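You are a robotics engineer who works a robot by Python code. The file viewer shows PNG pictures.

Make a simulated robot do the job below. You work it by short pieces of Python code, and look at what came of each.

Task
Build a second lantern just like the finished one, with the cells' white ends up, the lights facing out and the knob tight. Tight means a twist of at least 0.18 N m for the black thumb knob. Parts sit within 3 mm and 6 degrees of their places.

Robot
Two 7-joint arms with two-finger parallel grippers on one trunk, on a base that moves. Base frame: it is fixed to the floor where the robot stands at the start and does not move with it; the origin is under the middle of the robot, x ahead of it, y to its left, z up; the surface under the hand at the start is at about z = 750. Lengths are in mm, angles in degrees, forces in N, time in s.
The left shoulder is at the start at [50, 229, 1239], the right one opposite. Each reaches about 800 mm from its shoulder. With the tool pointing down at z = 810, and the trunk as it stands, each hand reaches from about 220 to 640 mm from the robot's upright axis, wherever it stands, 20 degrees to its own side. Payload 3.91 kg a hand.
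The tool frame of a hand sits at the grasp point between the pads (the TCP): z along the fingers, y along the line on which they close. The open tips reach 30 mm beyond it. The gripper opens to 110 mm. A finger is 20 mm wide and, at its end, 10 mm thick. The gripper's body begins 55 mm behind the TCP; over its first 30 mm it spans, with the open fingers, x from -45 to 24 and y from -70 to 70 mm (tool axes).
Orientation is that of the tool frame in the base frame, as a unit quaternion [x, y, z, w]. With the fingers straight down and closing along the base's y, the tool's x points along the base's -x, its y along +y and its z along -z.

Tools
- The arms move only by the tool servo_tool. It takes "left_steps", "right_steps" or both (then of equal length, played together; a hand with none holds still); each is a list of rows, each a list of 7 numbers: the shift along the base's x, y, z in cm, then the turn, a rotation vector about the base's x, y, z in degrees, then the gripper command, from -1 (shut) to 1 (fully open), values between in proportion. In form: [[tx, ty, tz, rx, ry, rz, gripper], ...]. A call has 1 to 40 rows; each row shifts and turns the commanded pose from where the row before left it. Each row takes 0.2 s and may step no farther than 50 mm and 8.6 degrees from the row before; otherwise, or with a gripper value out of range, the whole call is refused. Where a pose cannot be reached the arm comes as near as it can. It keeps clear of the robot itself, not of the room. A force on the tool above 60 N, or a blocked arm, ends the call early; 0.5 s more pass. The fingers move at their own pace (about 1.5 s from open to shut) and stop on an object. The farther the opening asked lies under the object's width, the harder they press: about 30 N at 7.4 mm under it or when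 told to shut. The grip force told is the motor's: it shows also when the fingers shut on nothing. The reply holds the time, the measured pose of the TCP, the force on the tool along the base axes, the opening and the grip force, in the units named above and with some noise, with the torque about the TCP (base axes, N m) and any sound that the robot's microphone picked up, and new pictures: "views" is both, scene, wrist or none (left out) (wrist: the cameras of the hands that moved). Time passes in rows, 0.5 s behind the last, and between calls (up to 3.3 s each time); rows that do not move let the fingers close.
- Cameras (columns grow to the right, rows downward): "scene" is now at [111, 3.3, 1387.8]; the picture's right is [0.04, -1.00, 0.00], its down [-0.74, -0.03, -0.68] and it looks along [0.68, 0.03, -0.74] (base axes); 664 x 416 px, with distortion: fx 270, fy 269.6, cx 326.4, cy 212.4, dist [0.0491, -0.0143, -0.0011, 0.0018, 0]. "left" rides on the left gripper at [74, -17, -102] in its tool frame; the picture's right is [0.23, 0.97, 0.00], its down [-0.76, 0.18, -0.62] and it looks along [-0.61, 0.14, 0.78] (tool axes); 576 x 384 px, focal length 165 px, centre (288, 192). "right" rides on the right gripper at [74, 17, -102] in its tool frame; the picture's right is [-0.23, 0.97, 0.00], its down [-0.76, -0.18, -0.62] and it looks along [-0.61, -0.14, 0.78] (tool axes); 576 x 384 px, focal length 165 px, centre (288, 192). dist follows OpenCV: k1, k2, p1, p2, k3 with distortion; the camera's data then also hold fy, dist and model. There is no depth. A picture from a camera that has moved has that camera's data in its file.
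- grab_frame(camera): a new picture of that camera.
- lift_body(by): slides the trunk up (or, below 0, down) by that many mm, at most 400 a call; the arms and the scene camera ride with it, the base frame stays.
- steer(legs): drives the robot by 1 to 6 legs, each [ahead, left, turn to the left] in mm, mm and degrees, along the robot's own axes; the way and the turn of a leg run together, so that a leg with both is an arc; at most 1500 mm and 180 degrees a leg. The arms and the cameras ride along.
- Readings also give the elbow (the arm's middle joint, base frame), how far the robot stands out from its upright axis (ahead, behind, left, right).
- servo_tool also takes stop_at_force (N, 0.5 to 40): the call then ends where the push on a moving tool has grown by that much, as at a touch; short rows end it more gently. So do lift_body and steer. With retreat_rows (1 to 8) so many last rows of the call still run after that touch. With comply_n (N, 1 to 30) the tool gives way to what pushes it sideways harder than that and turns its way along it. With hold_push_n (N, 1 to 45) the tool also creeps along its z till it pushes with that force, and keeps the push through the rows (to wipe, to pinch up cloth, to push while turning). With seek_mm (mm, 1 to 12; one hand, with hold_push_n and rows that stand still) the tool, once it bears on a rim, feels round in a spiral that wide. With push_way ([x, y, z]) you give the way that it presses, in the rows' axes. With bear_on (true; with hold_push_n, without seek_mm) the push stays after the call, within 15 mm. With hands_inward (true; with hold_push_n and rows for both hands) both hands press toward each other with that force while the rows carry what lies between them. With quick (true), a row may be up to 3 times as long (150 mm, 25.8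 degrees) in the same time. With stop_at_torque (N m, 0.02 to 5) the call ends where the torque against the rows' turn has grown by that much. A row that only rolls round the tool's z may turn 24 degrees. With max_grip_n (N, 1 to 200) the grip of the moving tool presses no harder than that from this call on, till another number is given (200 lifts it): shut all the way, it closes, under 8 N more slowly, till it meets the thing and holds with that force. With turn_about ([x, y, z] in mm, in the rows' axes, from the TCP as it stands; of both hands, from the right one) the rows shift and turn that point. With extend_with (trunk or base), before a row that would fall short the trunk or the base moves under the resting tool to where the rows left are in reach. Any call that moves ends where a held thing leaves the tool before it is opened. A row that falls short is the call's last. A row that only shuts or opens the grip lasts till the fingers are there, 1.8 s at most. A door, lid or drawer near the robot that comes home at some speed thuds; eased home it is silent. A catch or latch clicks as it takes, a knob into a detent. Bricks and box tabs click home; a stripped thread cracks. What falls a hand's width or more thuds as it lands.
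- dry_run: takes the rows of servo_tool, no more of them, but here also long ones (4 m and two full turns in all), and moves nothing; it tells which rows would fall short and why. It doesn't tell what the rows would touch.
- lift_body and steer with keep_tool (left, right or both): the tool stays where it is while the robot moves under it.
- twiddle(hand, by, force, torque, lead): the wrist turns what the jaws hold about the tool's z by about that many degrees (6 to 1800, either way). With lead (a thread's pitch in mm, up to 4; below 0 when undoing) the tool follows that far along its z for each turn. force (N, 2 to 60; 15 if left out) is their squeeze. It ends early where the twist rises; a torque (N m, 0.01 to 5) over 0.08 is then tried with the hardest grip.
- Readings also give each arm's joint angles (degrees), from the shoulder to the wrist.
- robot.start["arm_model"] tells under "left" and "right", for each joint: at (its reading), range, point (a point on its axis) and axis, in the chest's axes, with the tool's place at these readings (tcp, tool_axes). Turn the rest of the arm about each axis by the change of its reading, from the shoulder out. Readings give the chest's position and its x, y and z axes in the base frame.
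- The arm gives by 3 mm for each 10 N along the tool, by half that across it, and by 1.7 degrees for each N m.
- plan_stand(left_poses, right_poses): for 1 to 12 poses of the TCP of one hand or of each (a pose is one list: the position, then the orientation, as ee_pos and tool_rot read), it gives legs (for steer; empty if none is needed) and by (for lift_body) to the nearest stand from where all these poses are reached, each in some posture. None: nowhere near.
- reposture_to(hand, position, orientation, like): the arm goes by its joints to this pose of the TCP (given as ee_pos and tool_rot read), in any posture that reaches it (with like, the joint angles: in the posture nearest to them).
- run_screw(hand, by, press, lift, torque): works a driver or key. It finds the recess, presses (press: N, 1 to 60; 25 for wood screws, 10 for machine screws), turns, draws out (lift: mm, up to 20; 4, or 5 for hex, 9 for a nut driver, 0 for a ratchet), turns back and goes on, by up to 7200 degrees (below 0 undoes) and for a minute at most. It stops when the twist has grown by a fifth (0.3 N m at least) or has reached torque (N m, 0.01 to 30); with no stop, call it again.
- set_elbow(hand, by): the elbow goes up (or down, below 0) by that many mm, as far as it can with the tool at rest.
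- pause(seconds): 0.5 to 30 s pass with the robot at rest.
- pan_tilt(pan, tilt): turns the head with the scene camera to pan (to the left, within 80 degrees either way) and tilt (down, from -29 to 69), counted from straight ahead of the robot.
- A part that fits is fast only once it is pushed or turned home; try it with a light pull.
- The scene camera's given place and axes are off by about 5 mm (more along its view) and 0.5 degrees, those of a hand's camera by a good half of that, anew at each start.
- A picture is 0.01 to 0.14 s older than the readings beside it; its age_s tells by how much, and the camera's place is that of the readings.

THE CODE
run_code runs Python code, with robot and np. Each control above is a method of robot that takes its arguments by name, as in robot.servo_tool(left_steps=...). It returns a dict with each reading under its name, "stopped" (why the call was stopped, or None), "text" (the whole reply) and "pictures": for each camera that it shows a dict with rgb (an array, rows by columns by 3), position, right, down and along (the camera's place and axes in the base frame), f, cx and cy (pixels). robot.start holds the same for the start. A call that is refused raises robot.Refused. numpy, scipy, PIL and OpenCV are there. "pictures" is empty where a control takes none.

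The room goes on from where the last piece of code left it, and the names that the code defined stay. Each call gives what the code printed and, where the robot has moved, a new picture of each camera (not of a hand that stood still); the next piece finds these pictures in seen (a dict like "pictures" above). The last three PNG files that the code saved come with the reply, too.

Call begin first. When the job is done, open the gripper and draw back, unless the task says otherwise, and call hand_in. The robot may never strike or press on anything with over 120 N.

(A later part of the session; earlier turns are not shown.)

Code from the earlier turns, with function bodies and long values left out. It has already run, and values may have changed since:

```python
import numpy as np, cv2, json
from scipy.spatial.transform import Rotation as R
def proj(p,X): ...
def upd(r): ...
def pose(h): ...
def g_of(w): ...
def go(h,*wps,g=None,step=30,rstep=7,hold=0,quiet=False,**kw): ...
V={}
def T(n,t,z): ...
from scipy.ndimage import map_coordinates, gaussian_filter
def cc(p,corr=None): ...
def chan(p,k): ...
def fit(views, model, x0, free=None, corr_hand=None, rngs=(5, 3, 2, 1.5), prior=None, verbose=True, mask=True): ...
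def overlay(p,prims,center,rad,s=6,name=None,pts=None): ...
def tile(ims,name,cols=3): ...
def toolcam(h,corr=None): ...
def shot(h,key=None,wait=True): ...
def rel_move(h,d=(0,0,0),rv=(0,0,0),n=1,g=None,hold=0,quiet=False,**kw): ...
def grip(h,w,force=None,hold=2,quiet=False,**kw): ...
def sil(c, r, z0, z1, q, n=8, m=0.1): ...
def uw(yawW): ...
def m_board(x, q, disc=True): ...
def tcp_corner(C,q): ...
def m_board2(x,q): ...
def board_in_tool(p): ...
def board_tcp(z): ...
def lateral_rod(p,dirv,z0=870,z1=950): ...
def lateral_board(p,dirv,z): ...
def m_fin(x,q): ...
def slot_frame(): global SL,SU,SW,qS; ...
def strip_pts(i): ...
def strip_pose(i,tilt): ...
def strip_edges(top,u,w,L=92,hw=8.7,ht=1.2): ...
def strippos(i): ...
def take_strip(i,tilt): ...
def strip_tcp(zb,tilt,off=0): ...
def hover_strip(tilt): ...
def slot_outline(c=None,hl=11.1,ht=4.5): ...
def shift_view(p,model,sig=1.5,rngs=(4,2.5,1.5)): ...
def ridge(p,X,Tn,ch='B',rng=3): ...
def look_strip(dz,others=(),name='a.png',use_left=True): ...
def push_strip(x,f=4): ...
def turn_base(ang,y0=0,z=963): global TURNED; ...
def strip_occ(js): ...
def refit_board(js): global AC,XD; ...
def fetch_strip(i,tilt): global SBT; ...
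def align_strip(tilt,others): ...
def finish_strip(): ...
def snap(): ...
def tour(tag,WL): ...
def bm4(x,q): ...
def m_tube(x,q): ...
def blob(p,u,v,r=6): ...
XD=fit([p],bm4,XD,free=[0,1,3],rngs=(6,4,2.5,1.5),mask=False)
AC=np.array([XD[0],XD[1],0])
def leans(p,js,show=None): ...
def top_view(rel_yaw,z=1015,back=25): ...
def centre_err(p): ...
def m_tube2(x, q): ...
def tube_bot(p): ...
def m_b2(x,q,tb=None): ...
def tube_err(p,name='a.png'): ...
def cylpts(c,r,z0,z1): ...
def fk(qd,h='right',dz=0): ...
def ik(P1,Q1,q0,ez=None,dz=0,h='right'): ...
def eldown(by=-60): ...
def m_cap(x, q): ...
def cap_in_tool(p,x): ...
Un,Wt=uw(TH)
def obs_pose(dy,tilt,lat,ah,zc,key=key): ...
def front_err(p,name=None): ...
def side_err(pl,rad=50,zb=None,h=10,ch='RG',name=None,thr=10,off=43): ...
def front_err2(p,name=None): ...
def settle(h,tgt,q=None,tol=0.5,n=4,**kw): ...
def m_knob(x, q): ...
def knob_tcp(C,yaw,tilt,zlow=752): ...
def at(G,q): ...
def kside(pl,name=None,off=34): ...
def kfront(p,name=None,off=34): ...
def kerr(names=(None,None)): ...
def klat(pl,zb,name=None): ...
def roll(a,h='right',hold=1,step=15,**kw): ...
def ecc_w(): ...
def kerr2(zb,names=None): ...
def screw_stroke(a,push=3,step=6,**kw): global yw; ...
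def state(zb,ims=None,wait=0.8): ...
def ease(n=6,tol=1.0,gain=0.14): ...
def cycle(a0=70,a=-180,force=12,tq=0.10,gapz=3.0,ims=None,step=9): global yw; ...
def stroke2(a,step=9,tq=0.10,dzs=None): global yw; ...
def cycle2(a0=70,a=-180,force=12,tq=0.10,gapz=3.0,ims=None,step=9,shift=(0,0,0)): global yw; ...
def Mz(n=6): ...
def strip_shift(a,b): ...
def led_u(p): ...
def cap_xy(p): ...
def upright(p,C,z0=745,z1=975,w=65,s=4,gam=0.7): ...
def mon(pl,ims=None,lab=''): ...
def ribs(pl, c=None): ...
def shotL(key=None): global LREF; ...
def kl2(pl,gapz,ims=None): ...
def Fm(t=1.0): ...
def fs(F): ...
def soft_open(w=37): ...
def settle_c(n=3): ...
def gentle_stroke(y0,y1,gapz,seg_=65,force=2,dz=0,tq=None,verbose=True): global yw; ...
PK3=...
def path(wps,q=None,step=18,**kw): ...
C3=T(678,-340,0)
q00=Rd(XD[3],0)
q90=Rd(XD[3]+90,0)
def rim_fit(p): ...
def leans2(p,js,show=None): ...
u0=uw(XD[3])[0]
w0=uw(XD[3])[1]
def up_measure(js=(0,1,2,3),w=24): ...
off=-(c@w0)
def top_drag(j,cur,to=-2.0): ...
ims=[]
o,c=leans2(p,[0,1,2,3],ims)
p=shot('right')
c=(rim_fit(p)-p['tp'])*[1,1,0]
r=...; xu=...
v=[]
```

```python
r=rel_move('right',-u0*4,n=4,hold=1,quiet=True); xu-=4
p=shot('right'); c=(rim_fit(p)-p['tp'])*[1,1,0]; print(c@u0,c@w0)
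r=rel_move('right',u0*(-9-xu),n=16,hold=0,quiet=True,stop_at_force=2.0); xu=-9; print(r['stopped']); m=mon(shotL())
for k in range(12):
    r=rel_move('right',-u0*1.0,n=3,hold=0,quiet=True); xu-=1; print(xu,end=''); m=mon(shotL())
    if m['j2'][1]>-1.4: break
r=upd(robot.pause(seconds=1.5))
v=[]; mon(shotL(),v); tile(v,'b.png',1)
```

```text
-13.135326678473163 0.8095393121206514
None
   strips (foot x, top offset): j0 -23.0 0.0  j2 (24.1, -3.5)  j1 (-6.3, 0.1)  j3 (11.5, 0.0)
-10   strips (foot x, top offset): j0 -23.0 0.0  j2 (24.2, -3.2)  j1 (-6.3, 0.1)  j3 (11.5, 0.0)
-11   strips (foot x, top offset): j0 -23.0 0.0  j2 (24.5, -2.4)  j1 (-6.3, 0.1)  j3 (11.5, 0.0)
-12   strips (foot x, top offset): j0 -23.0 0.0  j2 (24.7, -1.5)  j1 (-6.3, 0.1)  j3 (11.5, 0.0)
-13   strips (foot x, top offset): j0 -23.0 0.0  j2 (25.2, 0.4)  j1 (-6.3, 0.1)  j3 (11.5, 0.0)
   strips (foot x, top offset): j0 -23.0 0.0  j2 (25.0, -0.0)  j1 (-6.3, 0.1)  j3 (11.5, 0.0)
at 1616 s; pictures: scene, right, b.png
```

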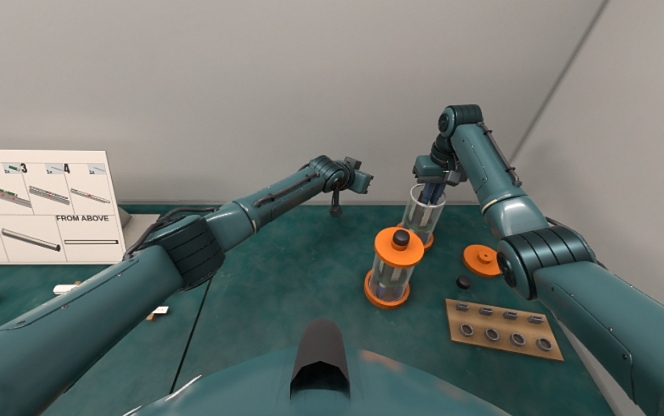

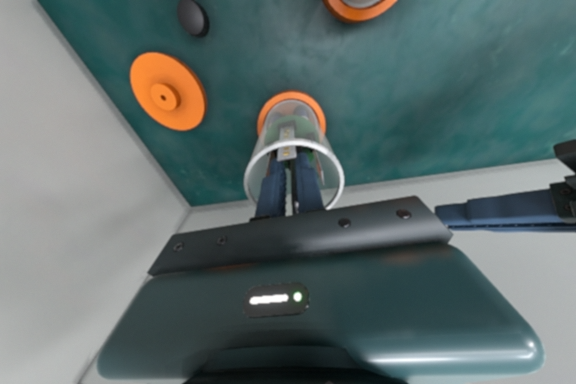

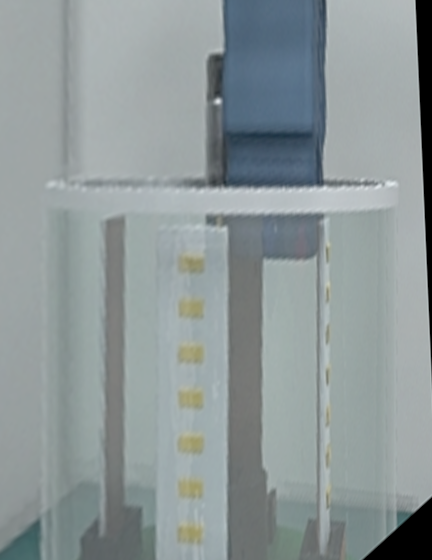

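```python
r=rel_move('right',u0*5,n=5,hold=0,quiet=True)
r=rel_move('right',[0,0,62],n=14,hold=0,stop_at_force=2.0)
r=rel_move('right',u0*9,n=2,g=g_of(60),hold=4,quiet=True)
p=shot('right','s30'); ims=[]; o,c=leans2(p,[0,1,2,3],ims); print(o,c); v=[]; MREF=mon(shotL(),v); tile(ims,'a.png',1); tile(v,'b.png',1)
```

```text
right t 1621.1 NT [ 745.4 -166.6 1003.9] z [0.001, 0.004, -1.0] yawT 3.7 F [-0.1, -0.6, 0.5] M [0.0, 0.01, -0.01] w 10.6 gf 0.1 elb [ 459.2 -191.7 1109.4] 
{0: 1.1, 1: 0.4, 2: -0.6, 3: -0.4} [  0.89   0.7  -75.41]
   strips (foot x, top offset): j0 -23.0 0.0  j2 (25.0, -0.0)  j1 (-6.3, 0.1)  j3 (11.2, 0.4)
at 1624 s; pictures: scene, right, a.png, b.png
```

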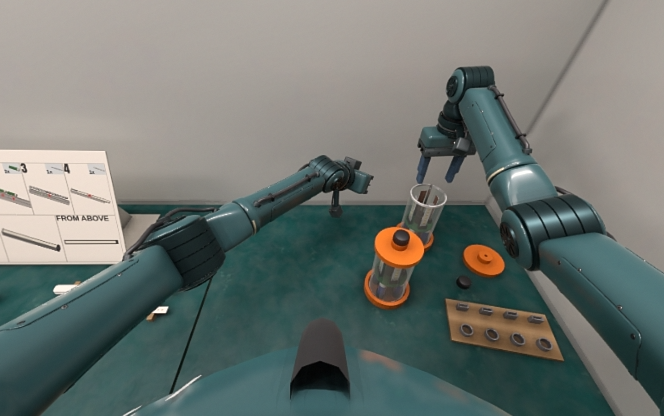

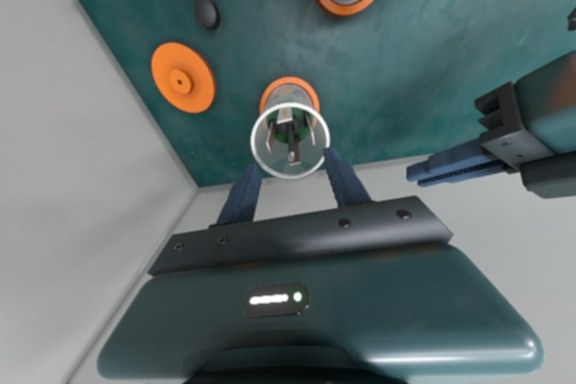

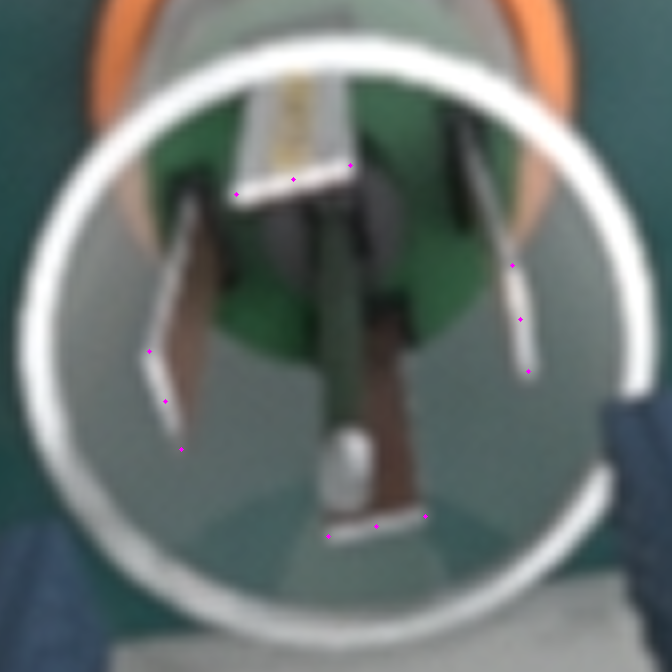

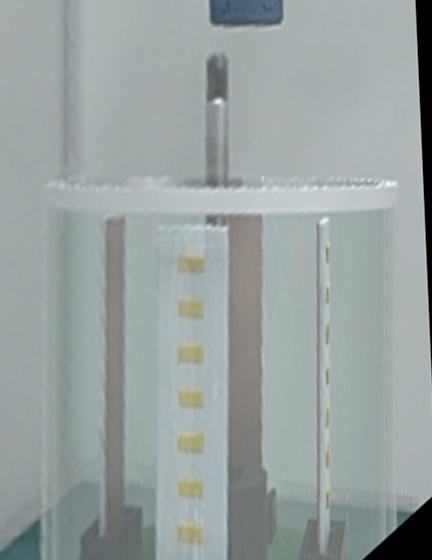

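```python
path([T(757,-166,1020),T(715,-225,1022),T(690,-265,1005),T(677,-295,955),T(675,-325,900),C3+[0,0,818]],g=g_of(52))
r=rel_move('right',hold=1,quiet=True)
XC=np.array([C3[0],C3[1],760.6,51,775.1,17.19,3.3,750.5])
p=shot('right'); x=fit([p],m_cap,XC,free=[0,1,2,4],rngs=(5,3,2,1.5)); print(x,p['tp'])
r=rel_move('right',np.r_[x[:2]-p['tp'][:2],793.3-p['tp'][2]],n=6,hold=1,g=g_of(46),stop_at_force=3)
p=shot('right'); x=fit([p],m_cap,x,free=[0,1,2,4],rngs=(3,2,1.5)); e=np.r_[x[:2]-p['tp'][:2],0]; print(x,p['tp'],e)
if np.linalg.norm(e)>0.6: r=rel_move('right',e,n=1,hold=1,quiet=True)
r=grip('right',39,hold=2,quiet=True); r=grip('right',0,force=25,hold=5)
r=rel_move('right',[0,0,40],n=6,hold=1)
p=shot('right','cp30'); overlay(p,[],p['tp']+[0,0,-28],70,5,'a.png');
```

```text
right t 1630.6 NT [ 676.9 -339.8  817.6] z [-0.008, -0.001, -1.0] yawT -0.3 F [1.2, 0.1, -0.3] M [0.04, 0.0, 0.0] w 52.0 gf 0.1 elb [ 386.2 -285.  1055.9] 
n/med: [(72, 0.12)]
[ 751.32 -105.42  760.21   51.    774.51   17.19    3.3   750.5 ] [ 749.8 -106.7  817.6]
right t 1633.6 NT [ 678.9 -339.6  792.8] z [-0.008, -0.003, -1.0] yawT -0.3 F [0.5, -0.2, 0.2] M [0.01, 0.02, -0.01] w 46.1 gf 0.1 elb [ 398.  -270.6 1058.7] STOP stopped in row 7 (right hand): the force on the tool changed by as much as was asked; the commanded pose now lies on the row's line, as far along as the tool got
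n/med: [(66, 0.13)]
[ 750.82 -105.89  760.14   51.    774.9    17.19    3.3   750.5 ] [ 751.7 -105.4  792.9] [-0.88 -0.49  0.  ]
right t 1637.4 NT [ 678.  -340.6  793.4] z [-0.008, -0.001, -1.0] yawT -0.3 F [-0.5, -1.0, 0.2] M [-0.03, -0.01, -0.01] w 33.2 gf 23.5 elb [ 396.8 -272.2 1057.3] 
right t 1639.0 NT [ 678.7 -340.8  833.3] z [-0.008, -0.003, -1.0] yawT -0.4 F [0.9, -0.4, -0.7] M [0.02, 0.03, 0.01] w 33.2 gf 23.1 elb [ 385.6 -289.8 1060.6]
at 1640 s; pictures: scene, right, a.png
```

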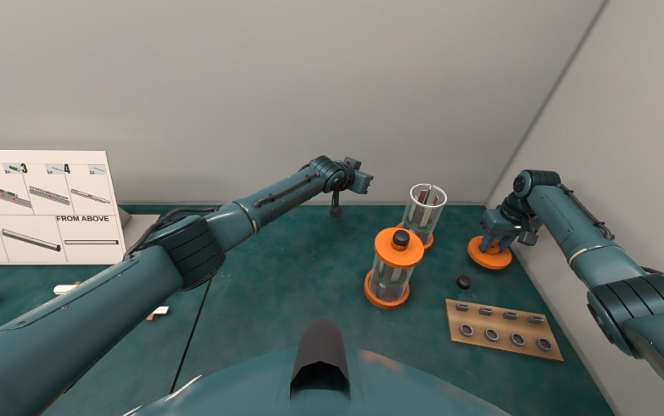

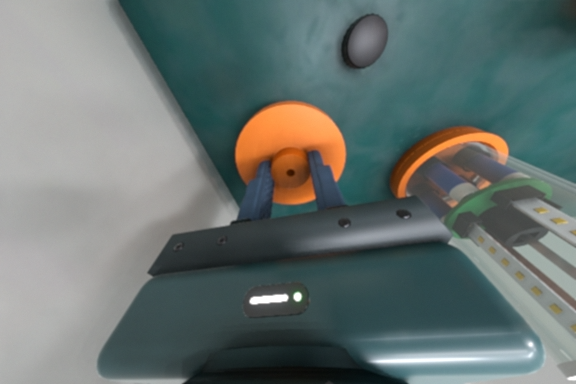

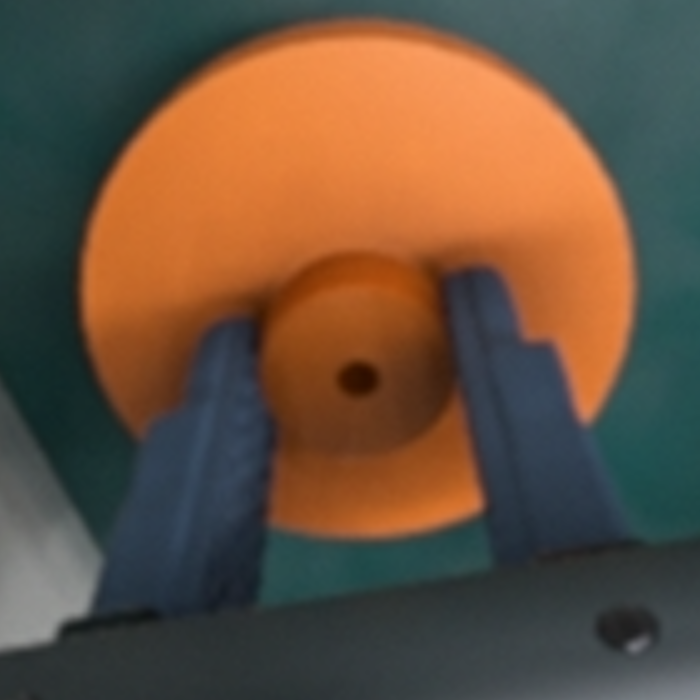

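```python
eldown(-40)
path([T(675,-325,900),T(677,-295,955),T(690,-265,1005),T(715,-225,1030),T(756.5,-166,1032)],step=16)
r=rel_move('right',[0,0,-4],n=2,hold=2,quiet=True)
def cerr(names=(None,None),front=True):
    pl=shotL(); el,l=side_err(pl,name=names[0]); p=shot('right')
    e=front_err2(p,names[1]) if front else front_err(p,names[1]); et=e@Wt; en=(el-(l@Wt)*et)/(l@Un); print('=> n,t',round(en,2),round(et,2)); return en,et
en,et=cerr(('a.png','b.png'))
```

```text
elbow [ 391. -264. 1044.] [45.0, 26.1, -9.0, 43.5, 24.7, -89.7, -12.5] None
right t 1646.9 NT [ 757.3 -166.7 1030.7] z [0.0, -0.002, -1.0] yawT -0.3 F [-0.2, -0.2, -1.3] M [-0.03, 0.04, -0.02] w 33.2 gf 23.4 elb [ 468.2 -198.7 1139.4] 
rod [-0.23  2.73] held [-4.14  0.15 50.59] err along l 4.93 l(NT) 0.97 0.25
n/med: [0]
cap [769.29  82.87] tube [770.14  84.06] err NT 1.19 0.86
=> n,t 4.87 0.86
at 1649 s; pictures: scene, right, a.png, b.png
```

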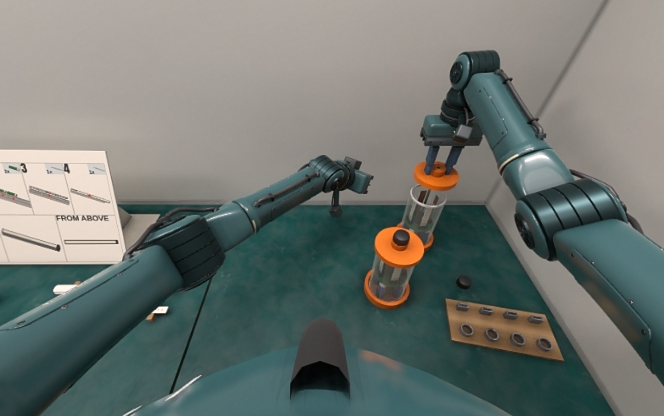

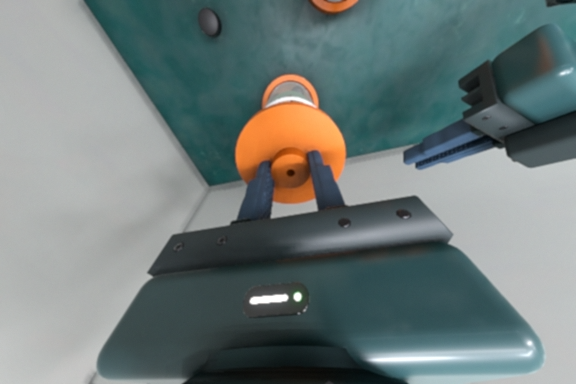

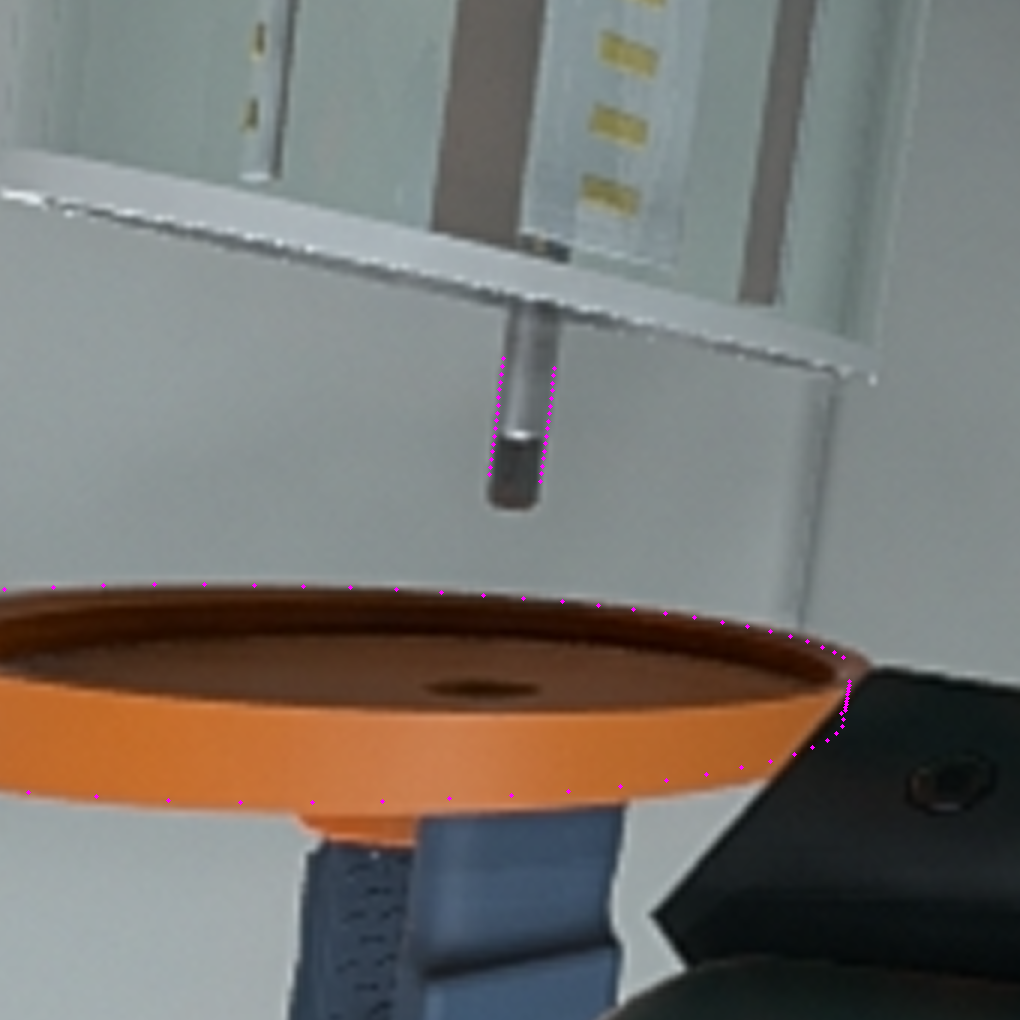

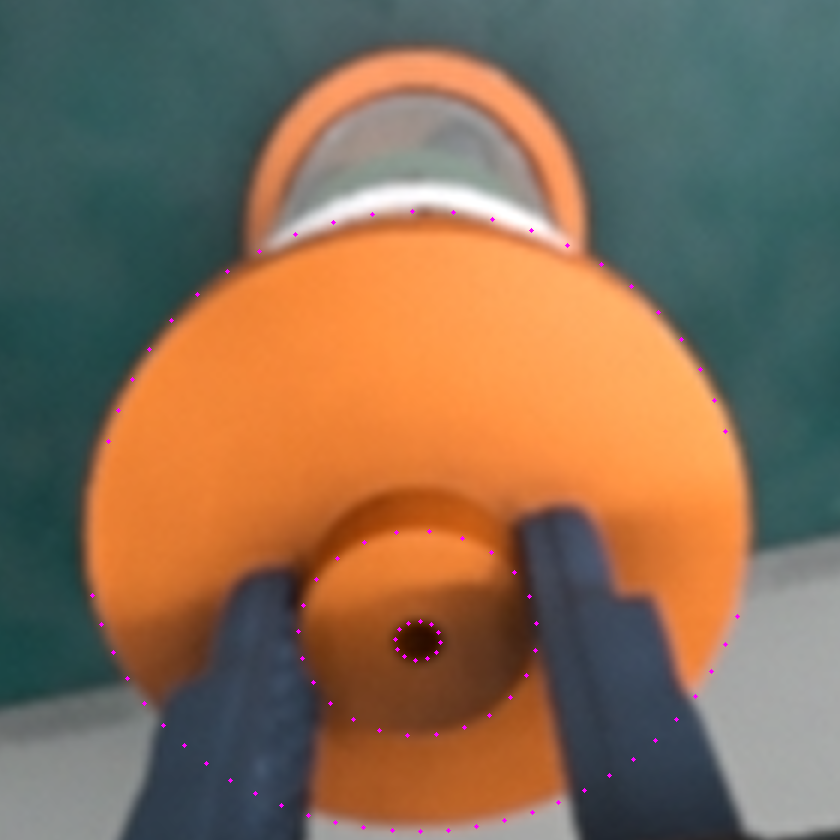

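```python
def hole_lat(pl,zh):
    q=cc(pl); v=(AC-q['position'])*[1,1,0]; v/=np.linalg.norm(v); l=np.array([-v[1],v[0],0])
    a=np.arange(-12,12.01,0.1); z=np.arange(zh-3.5,zh+3.5,0.1); A,Z=np.meshgrid(a,z)
    X=AC+A.reshape(-1,1)*l+Z.reshape(-1,1)*np.array([0,0,1.]); uv=proj(q,X)
    I=map_coordinates(chan(pl,'R'),[uv[:,1],uv[:,0]],order=3).reshape(A.shape)
    k=np.argmin(I[:,90:150].mean(1)); row=I[max(k-2,0):k+3].mean(0); bg=np.interp(a,[-10,10],[row[5:35].mean(),row[-35:-5].mean()]); d=np.clip(bg-row-0.25*(bg-row).max(),0,None)
    rod=fit([pl],lambda x,q:[(X,Tn,'Y',0,6) for X,Tn in sil(AC+l*x[0],x[1],936,959,q,16)],[0.,2.8],rngs=(3,2,1.5),mask=False,verbose=False)
    h=(d*a).sum()/d.sum(); print('hole',round(h,2),'z',round(z[k],1),'rod',rod.round(2),'contrast',round((bg-row).max())); return rod[0]-h,l
r=rel_move('right',[0,0,6],n=2,hold=0,quiet=True); r=rel_move('right',[0,0,-1.5],n=1,hold=2,quiet=True)
pl=shotL(); el,l=hole_lat(pl,pose('right')[0][2]-43+8); p=shot('right'); e=front_err2(p,'b.png'); et=e@Wt; en=(el-(l@Wt)*et)/(l@Un); print(el,en,et)
```

```text
hole -0.04 z 996.4 rod [-0.18  2.73] contrast 49
n/med: [(22, 0.05)]
cap [770.99  83.08] tube [769.25  83.21] err NT -1.61 0.68
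-0.1345802191980845 -0.3133379678277125 0.6769362836546194
at 1651 s; pictures: scene, right, b.png
```

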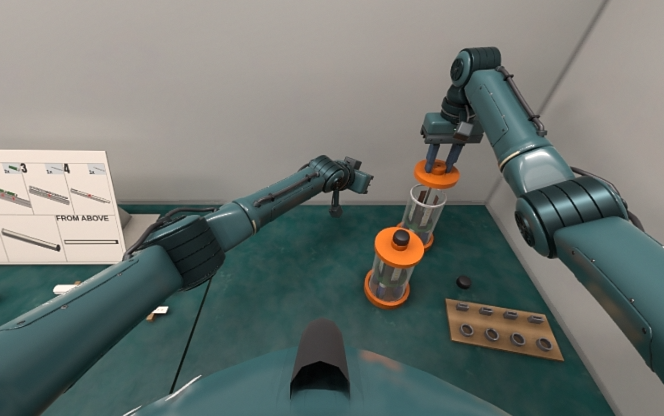

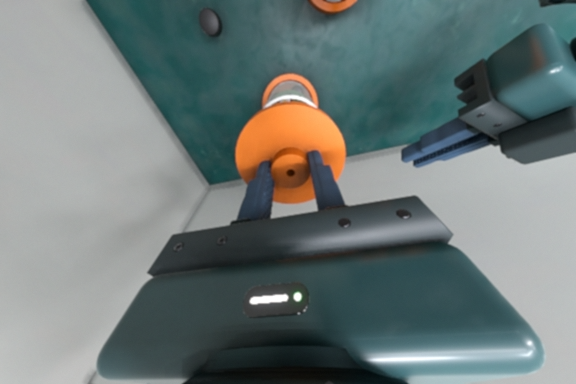

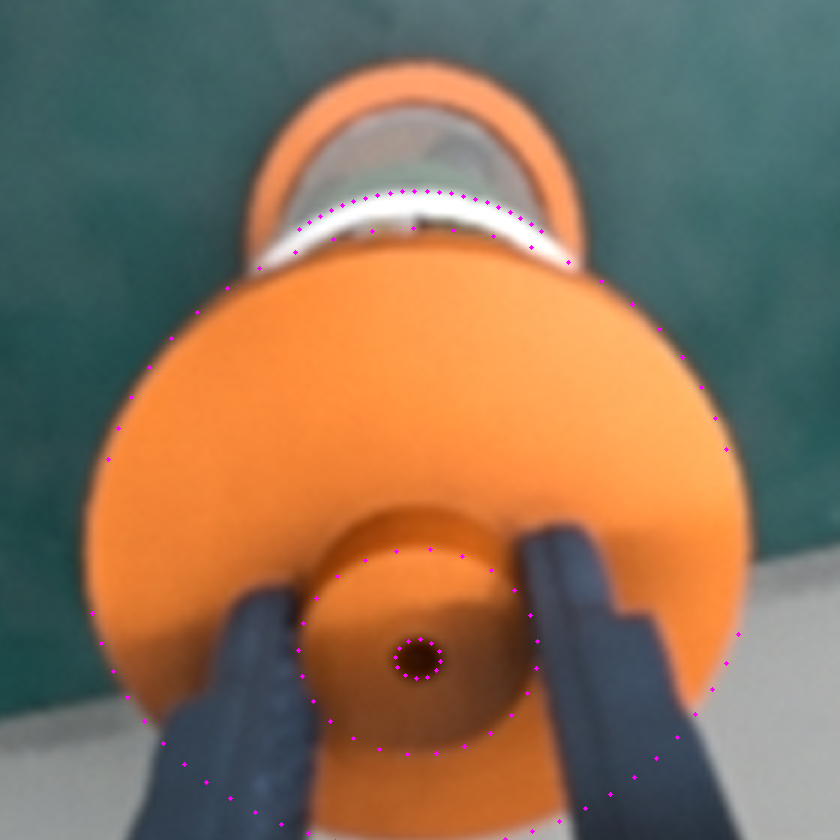

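```python
r=rel_move('right',Un*-0.3+Wt*0.5+[0,0,-14],n=6,hold=1,quiet=True)
pl=shotL(); el,l=hole_lat(pl,pose('right')[0][2]-43+8); print(el)
r=rel_move('right',l*el*0.8+[0,0,1004-pose('right')[0][2]],n=6,hold=1,stop_at_force=2.0)
pl=shotL(); el,l=side_err(pl,name='a.png'); front_err(shot('right')); mon(pl);
```

```text
hole -1.13 z 982.4 rod [-0.13  2.69] contrast 39
1.0084214656157369
right t 1654.8 NT [ 757.  -167.  1002.2] z [0.0, -0.002, -1.0] yawT -0.3 F [-0.4, 0.0, -0.4] M [0.0, -0.01, 0.02] w 33.2 gf 23.3 elb [ 468.6 -196.3 1127.4] 
rod [-0.2   2.77] held [ 1.04  2.55 49.19] err along l -1.21 l(NT) 0.97 0.25
cap [770.72  83.85] base [766.99  83.15] err NT [-3.8  0.5]
   strips (foot x, top offset): j0 -23.0 0.0  j2 (25.0, -0.0)  j1 (-6.3, 0.1)  j3 (11.5, 0.0)
at 1656 s; pictures: scene, right, a.png
```

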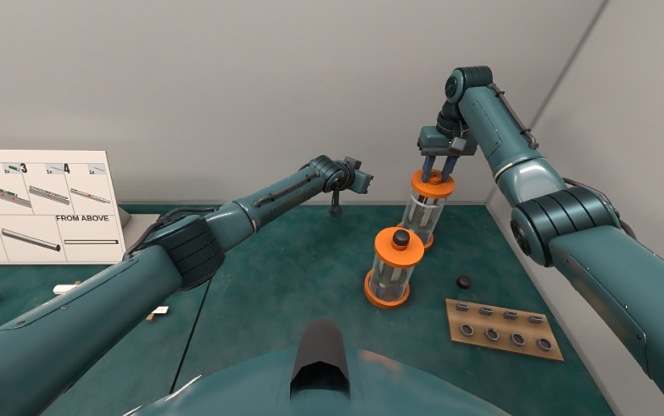

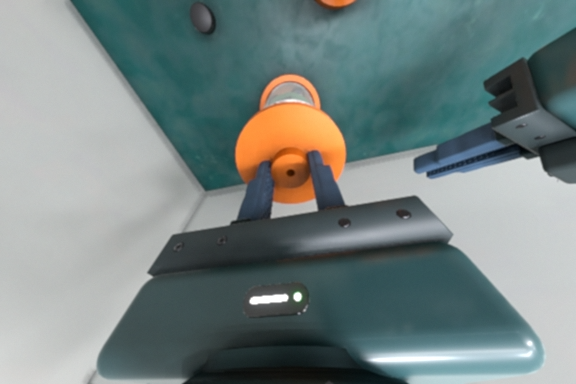

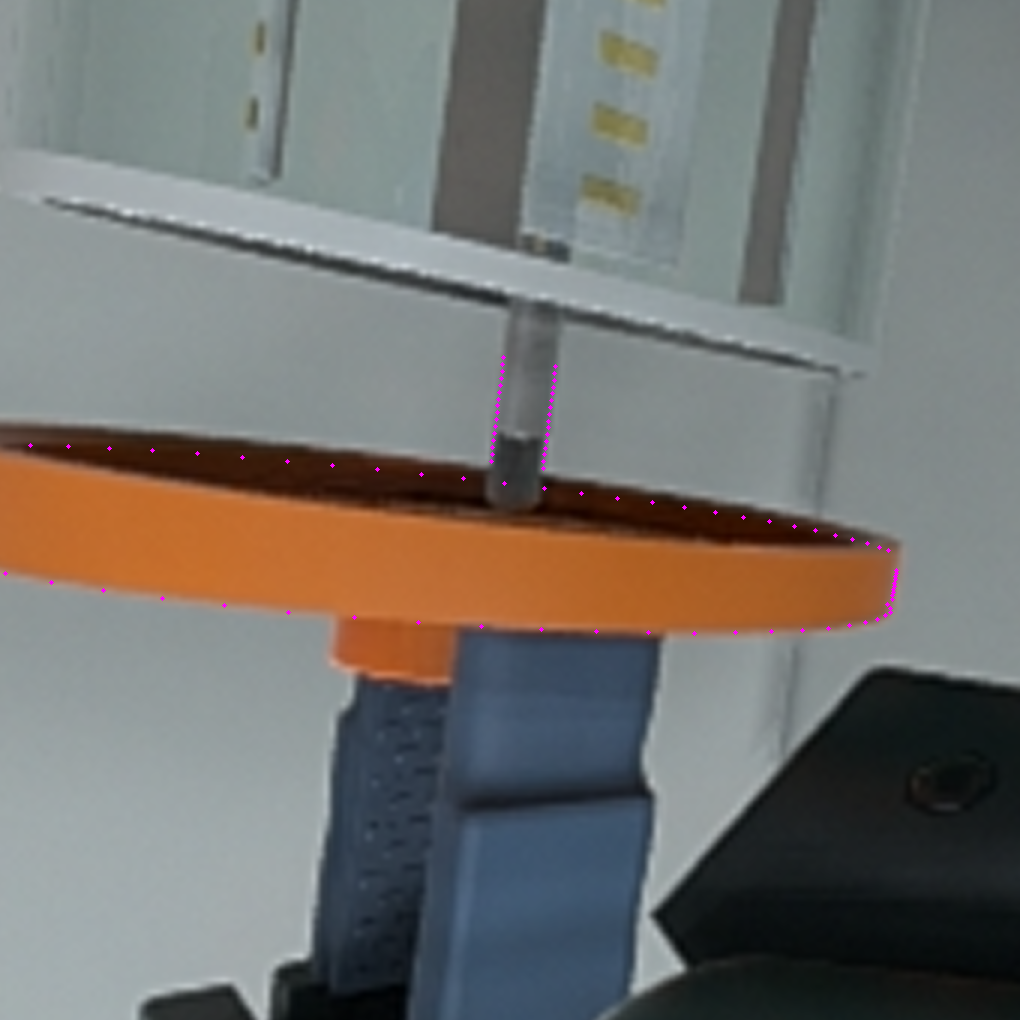

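```python
def edge_l(pl,z0,z1,a0,a1,ch='RB'):
    q=cc(pl); v=(AC-q['position'])*[1,1,0]; v/=np.linalg.norm(v); l=np.array([-v[1],v[0],0])
    a=np.arange(a0,a1,0.05); z=np.arange(z0,z1,0.25); A,Z=np.meshgrid(a,z)
    X=AC+A.reshape(-1,1)*l+Z.reshape(-1,1)*np.array([0,0,1.]); uv=proj(q,X)
    I=map_coordinates(chan(pl,ch),[uv[:,1],uv[:,0]],order=3,mode='nearest').reshape(A.shape).mean(0)
    g=abs(np.gradient(I)); k=np.argmax(g); w=np.clip(g-0.5*g[k],0,None)*(abs(a-a[k])<1.5); return round(float((a*w).sum()/w.sum()),2)
f1=V['f1']; bl,br=edge_l(f1,938,947,-21,-12),edge_l(f1,938,947,12,21); cr=edge_l(f1,925,932,46,56); cl=edge_l(f1,925,932,-55,-46)
print('seated: boss',bl,br,'cap',cl,cr); c0=(bl+br)/2; RB_,RC_,RL_=c0-bl,cr-c0,c0-cl
def cap_l(pl,zb):
    a=edge_l(pl,zb+3,zb+10,46,56)-RC_; b=edge_l(pl,zb+3,zb+10,-55,-46)+RL_; c=edge_l(pl,zb+21,zb+26,-21,-12)+RB_
    rod=(edge_l(pl,938,min(958,zb-2),-5,0,'Y')+edge_l(pl,938,min(958,zb-2),0,5,'Y'))/2 if zb>945 else np.nan
    print('cap centre by +edge',round(a,2),'-edge',round(b,2),'boss',round(c,2),'rod',round(rod,2)); return a,b,c,rod
cap_l(pl,960);
```

```text
seated: boss -17.4 15.98 cap -51.49 49.89
cap centre by +edge 0.47 -edge 1.24 boss 0.51 rod -0.21
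at 1656 s; pictures: none, as the robot has not moved
```

```python
r=rel_move('right',-Un*0.85+Wt*0.3,n=2,hold=1,quiet=True)
pl=shotL(); a,b,c,rod=cap_l(pl,960); front_err(shot('right'))
el=rod-(a+c+0.5*b)/2.5
if abs(el)>0.35:
    r=rel_move('right',l*el*0.8,n=2,hold=1,quiet=True); pl=shotL(); a,b,c,rod=cap_l(pl,960)
zb=960
for dz in (6,5,8,10):
    r=rel_move('right',[0,0,-dz],n=int(dz*1.5),hold=0,stop_at_force=2.0,quiet=True); zb-=dz
    F=Fm(); print(zb,fs(F),r['stopped'],r['right_ee_pos'][2]); pl=shotL(); mon(pl)
    if r['stopped'] or np.hypot(*F[:2])>1.8: break
```

```text
cap centre by +edge -1.04 -edge 1.61 boss -1.27 rod -0.2
cap [768.53  83.94] base [766.83  83.06] err NT [-1.9 -0.3]
cap centre by +edge -1.08 -edge 1.57 boss -1.3 rod -0.21
954 F n 0.0 t 0.1 z -0.7 None 997.3
   strips (foot x, top offset): j0 -23.0 0.0  j2 (25.0, -0.0)  j1 (-6.3, 0.1)  j3 (11.5, 0.0)
949 F n 0.5 t -0.1 z -0.4 None 991.3
   strips (foot x, top offset): j0 -23.0 0.0  j2 (25.0, -0.0)  j1 (-6.3, 0.1)  j3 (11.5, 0.0)
941 F n -0.3 t -0.2 z -1.3 None 983.9
   strips (foot x, top offset): j0 -23.0 0.0  j2 (25.0, -0.0)  j1 (-6.3, 0.1)  j3 (11.5, 0.0)
931 F n 0.1 t 0.1 z -0.8 None 971.9
   strips (foot x, top offset): j0 -23.0 0.0  j2 (25.2, 0.2)  j1 (-6.3, 0.1)  j3 (11.5, 0.0)
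at 1674 s; pictures: scene, right
```

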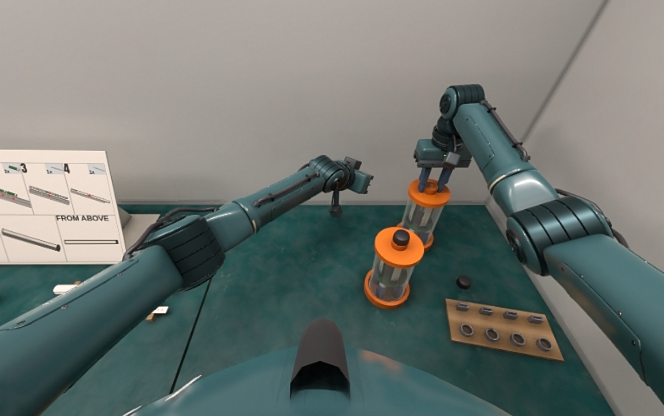

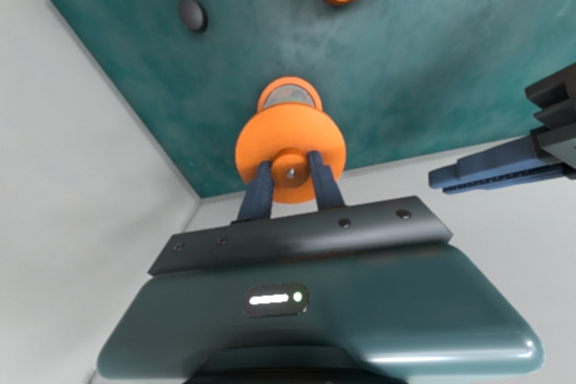

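```python
r=rel_move('right',[0,0,-11],n=28,hold=0,stop_at_force=2.5); print(fs(Fm())); mon(shotL())
z_=pose('right')[0][2]
if r['stopped'] and z_<967.5:
    settle_c()
    for f_ in (10,4,2): r=grip('right',0,force=f_,hold=2,quiet=True)
    r=grip('right',39,hold=2,quiet=True); mon(shotL()); r=grip('right',50,hold=2,quiet=True)
    r=rel_move('right',[0,0,55],n=8,hold=1)
    v=[]; mon(shotL('f2'),v); tile(v,'b.png',1); print(kl2(V['f2'],0.1)[2]); cap_l(V['f2'],922)
```

```text
right t 1679.5 NT [ 756.1 -165.9  965.2] z [0.0, -0.002, -1.0] yawT -0.3 F [-0.2, 0.0, 0.7] M [-0.02, 0.04, -0.01] w 33.2 gf 23.1 elb [ 457.9 -192.8 1114.7] STOP stopped in row 23 (right hand): the force on the tool changed by as much as was asked; the commanded pose now lies on the row's line, as far along as the tool got
F n 0.3 t 0.4 z 0.4
   strips (foot x, top offset): j0 -23.0 0.0  j2 (25.2, 0.1)  j1 (-6.3, 0.1)  j3 (11.5, 0.0)
   strips (foot x, top offset): j0 -23.0 0.0  j2 (25.2, 0.1)  j1 (-6.3, 0.1)  j3 (11.5, 0.0)
right t 1690.0 NT [ 756.1 -167.1 1020.4] z [-0.004, -0.003, -1.0] yawT -0.2 F [-0.3, -0.3, 0.4] M [0.03, 0.0, -0.01] w 50.2 gf 0.2 elb [ 466.  -200.8 1134.1] 
   strips (foot x, top offset): j0 -23.0 0.0  j2 (25.2, 0.1)  j1 (-6.3, 0.1)  j3 (11.5, 0.0)
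-0.75
cap centre by +edge -0.83 -edge -0.41 boss -0.75 rod nan
at 1690 s; pictures: scene, right, b.png
```

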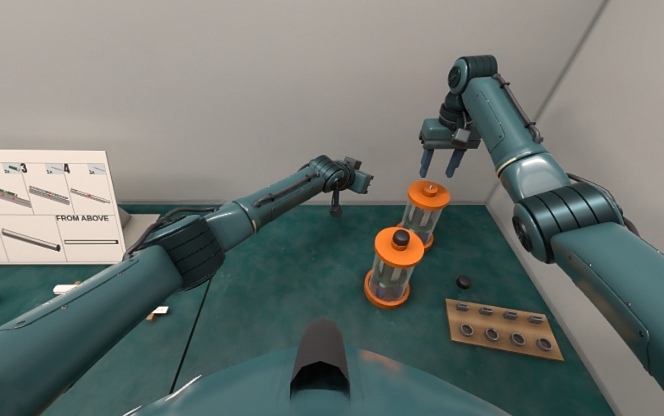

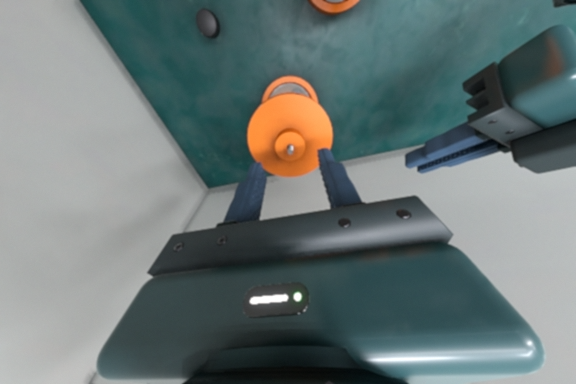

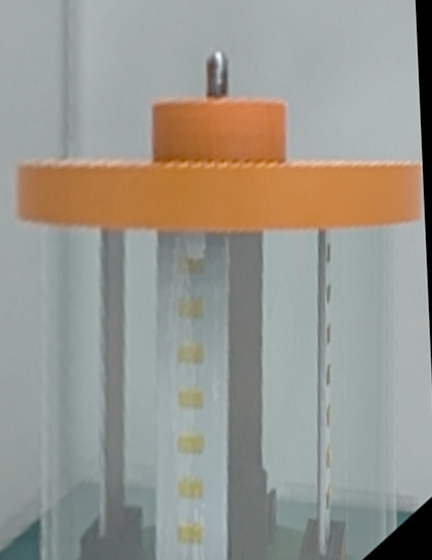

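```python
r=rel_move('right',[0,0,-18],n=4,hold=1,quiet=True); p=shot('right','rod0')
c=cap_xy(p); q=cc(p)
rodx=fit([p],lambda x,q:[(X,Tn,'B',1,8) for X,Tn in sil(np.r_[c[:2],0]+Wt*x[0],x[1],951,959,q,8)],[0,2.8],rngs=(2,1.5),verbose=False,mask=False); print('rod rel. cap along t',rodx,c)
overlay(p,[X for X,Tn in sil(np.r_[c[:2],0]+Wt*rodx[0],rodx[1],951,959,q,8)],AC+[0,0,950],22,14,'a.png')
path([T(757,-166,1020),T(715,-225,1020),T(690,-268,1000),T(665,-285,945),T(625,-272,875),PK3*[1,1,0]+[0,0,815]],g=g_of(46))
r=rel_move('right',hold=1,quiet=True)
XK3=np.array([PK3[0],PK3[1],16.0,764.3,750.5]); p=shot('right'); x=fit([p],m_knob,XK3,free=[0,1],rngs=(4,3,2)); print(x,p['tp'],PK3)
p0=V['kn20']; x0=fit([p0],m_knob,XK3,free=[0,1],rngs=(4,3,2)); print('after placing',x0[:2]-PK3[:2])
```

```text
rod rel. cap along t [0.47 3.3 ] [768.9   83.69  50.47]
right t 1699.4 NT [ 608.3 -263.8  816.3] z [-0.005, 0.007, -1.0] yawT 0.0 F [-1.3, 0.4, -0.3] M [0.02, -0.02, 0.01] w 45.9 gf 0.0 elb [ 306.7 -295.6  998. ] 
n/med: [(19, 0.19)]
[659.5  -54.69  16.   764.3  750.5 ] [660.9 -56.3 816.7] [659.8 -55.2 782.1]
n/med: [(28, 0.25)]
after placing [-0.99 -1.38]
at 1700 s; pictures: scene, right, a.png
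```

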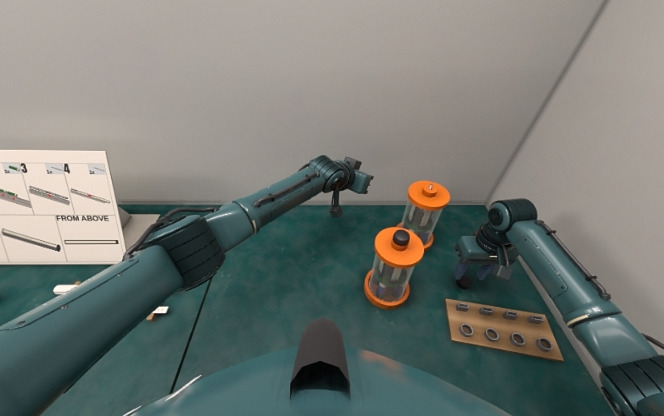

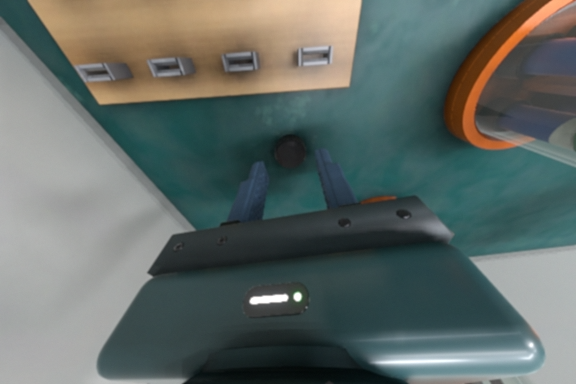

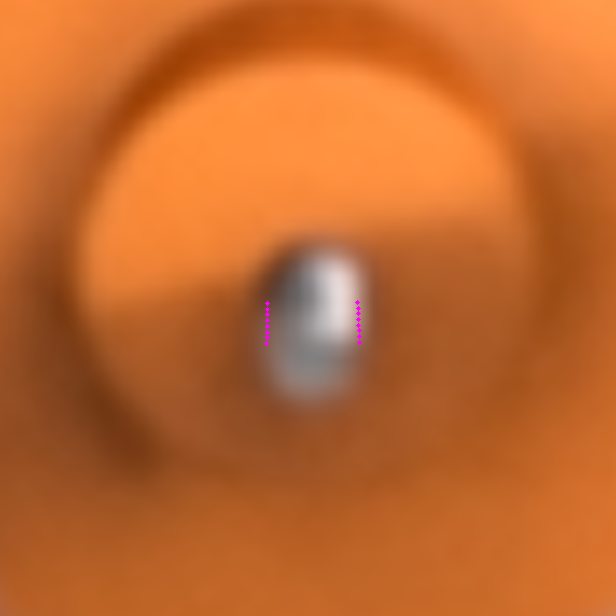

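```python
r=rel_move('right',np.r_[x[:2]-p['tp'][:2],784.3-p['tp'][2]]+Un*0.5,n=9,hold=1,g=g_of(42),stop_at_force=3)
r=grip('right',0,force=18,hold=6)
zg=pose('right')[0][2]
r=rel_move('right',[0,0,40],n=5,hold=2,quiet=True)
def knob_tool(p,off):
    q=toolcam('right'); pp=dict(p)
    P=p['tp']; Q=p['tq'] if isinstance(p['tq'],R) else R.from_quat(p['tq'])
    def mk(x,q):
        ms=m_knob(np.r_[0,0,16,14,0.3],dict(q,position=q['position']-(P+Q.apply([x[0],x[1],off]))))[:2]
        return [(m[0]+P+Q.apply([x[0],x[1],off]),)+m[1:] for m in ms]
    return fit([p],mk,[0,0],rngs=(3,2,1.5))
p=shot('right','kn31'); print('now',knob_tool(p,zg-750),'ref (run-out -1.2)',knob_tool(V['kn7'],34.1),zg)
tile([cv2.resize(np.clip(V[k]['rgb'][135:200,258:323]*2.2,0,255).astype(np.uint8),None,fx=9,fy=9,interpolation=cv2.INTER_CUBIC) for k in ('kn7','kn31')],'a.png',2)
```

```text
right t 1702.6 NT [ 608.2 -260.8  782.5] z [-0.005, 0.007, -1.0] yawT 0.0 F [-0.3, -0.6, -0.7] M [0.0, 0.0, 0.01] w 42.5 gf 0.1 elb [ 308.7 -288.5  993.6] 
right t 1704.8 NT [ 608.1 -260.8  782.5] z [-0.005, 0.007, -1.0] yawT 0.0 F [0.2, -0.9, -0.7] M [-0.01, 0.02, 0.01] w 30.5 gf 17.3 elb [ 308.7 -288.5  993.6] 
n/med: [(20, 0.3)]
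n/med: [(27, 0.2)]
now [ 1.72 -0.29] ref (run-out -1.2) [-0.1   0.45] 782.5
at 1707 s; pictures: scene, right, a.png
```

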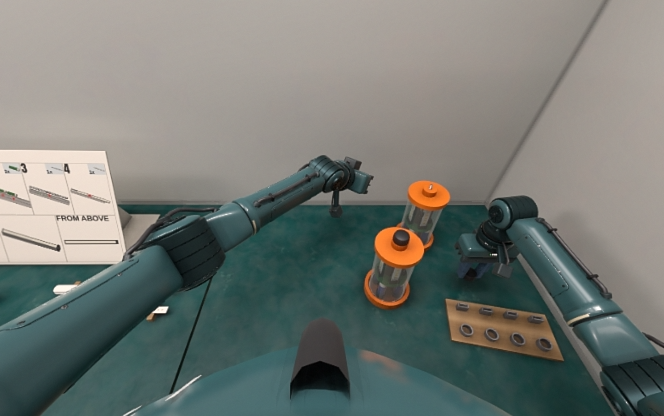

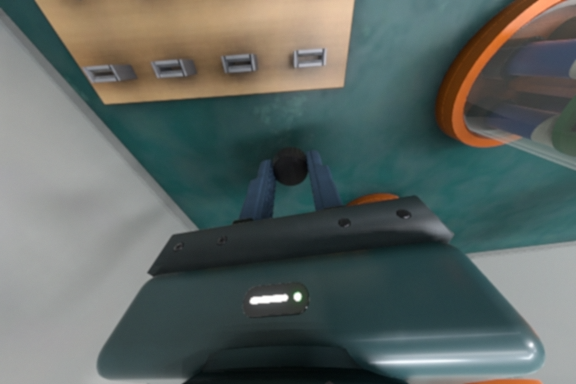

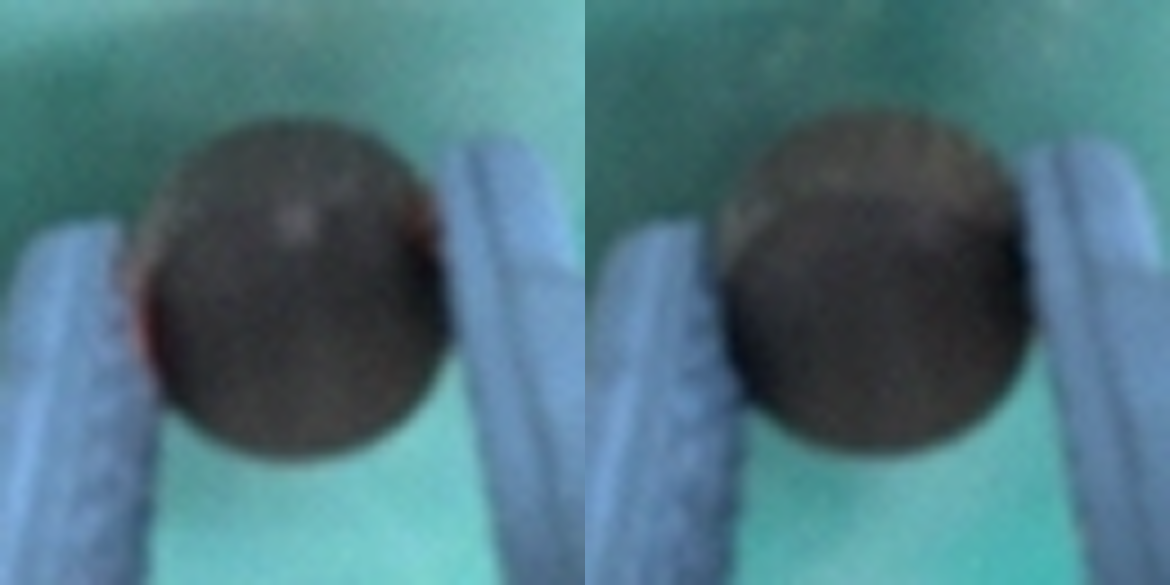

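```python
path([T(625,-272,875),T(665,-285,945),T(690,-268,1000),T(715,-225,1020),T(756.5,-166,1018)])
r=rel_move('right',[0,0,-17],n=5,hold=1,stop_at_force=2.5); yw=0
def krod(pl,gapz,ims=None):
    o=kl2(pl,gapz,ims); rod=(edge_l(pl,951.5,959,-5,0,'Y')+edge_l(pl,951.5,959,0,5,'Y'))/2
    return round(o[0]+o[2]-rod,2),o[1],round(rod,2),o[3]
ims=[]; orb=[]
for y in (0,100,0,-100,0):
    if y!=yw: r=roll(y-yw,step=8,quiet=True); yw=y
    o=krod(shotL(),18,ims); print(y,o[:3]); orb.append((y,o[0]))
A=np.array([[1,np.cos(np.radians(y)),np.sin(np.radians(y))] for y,_ in orb]); s=np.linalg.lstsq(A,[b for _,b in orb],rcond=None)[0]; print(s)
tile(ims,'a.png',3)
```

```text
right t 1713.2 NT [ 756.4 -166.4 1020.2] z [0.004, -0.001, -1.0] yawT 0.0 F [0.6, -0.3, -0.9] M [0.0, 0.0, 0.01] w 30.5 gf 17.8 elb [ 467.3 -202.1 1133.6] 
right t 1714.5 NT [ 756.5 -167.2 1000.1] z [0.002, 0.0, -1.0] yawT 0.0 F [-0.4, -1.1, -0.8] M [0.0, -0.01, -0.05] w 30.5 gf 17.9 elb [ 464.5 -202.2 1126.2] 
0 (0.72, 18.73, -0.26)
100 (0.7, 18.26, -0.22)
0 (0.18, 18.2, -0.21)
-100 (0.79, 18.88, -0.22)
0 (0.25, 19.2, -0.23)
[ 0.69 -0.31 -0.05]
at 1729 s; pictures: scene, right, a.png
```

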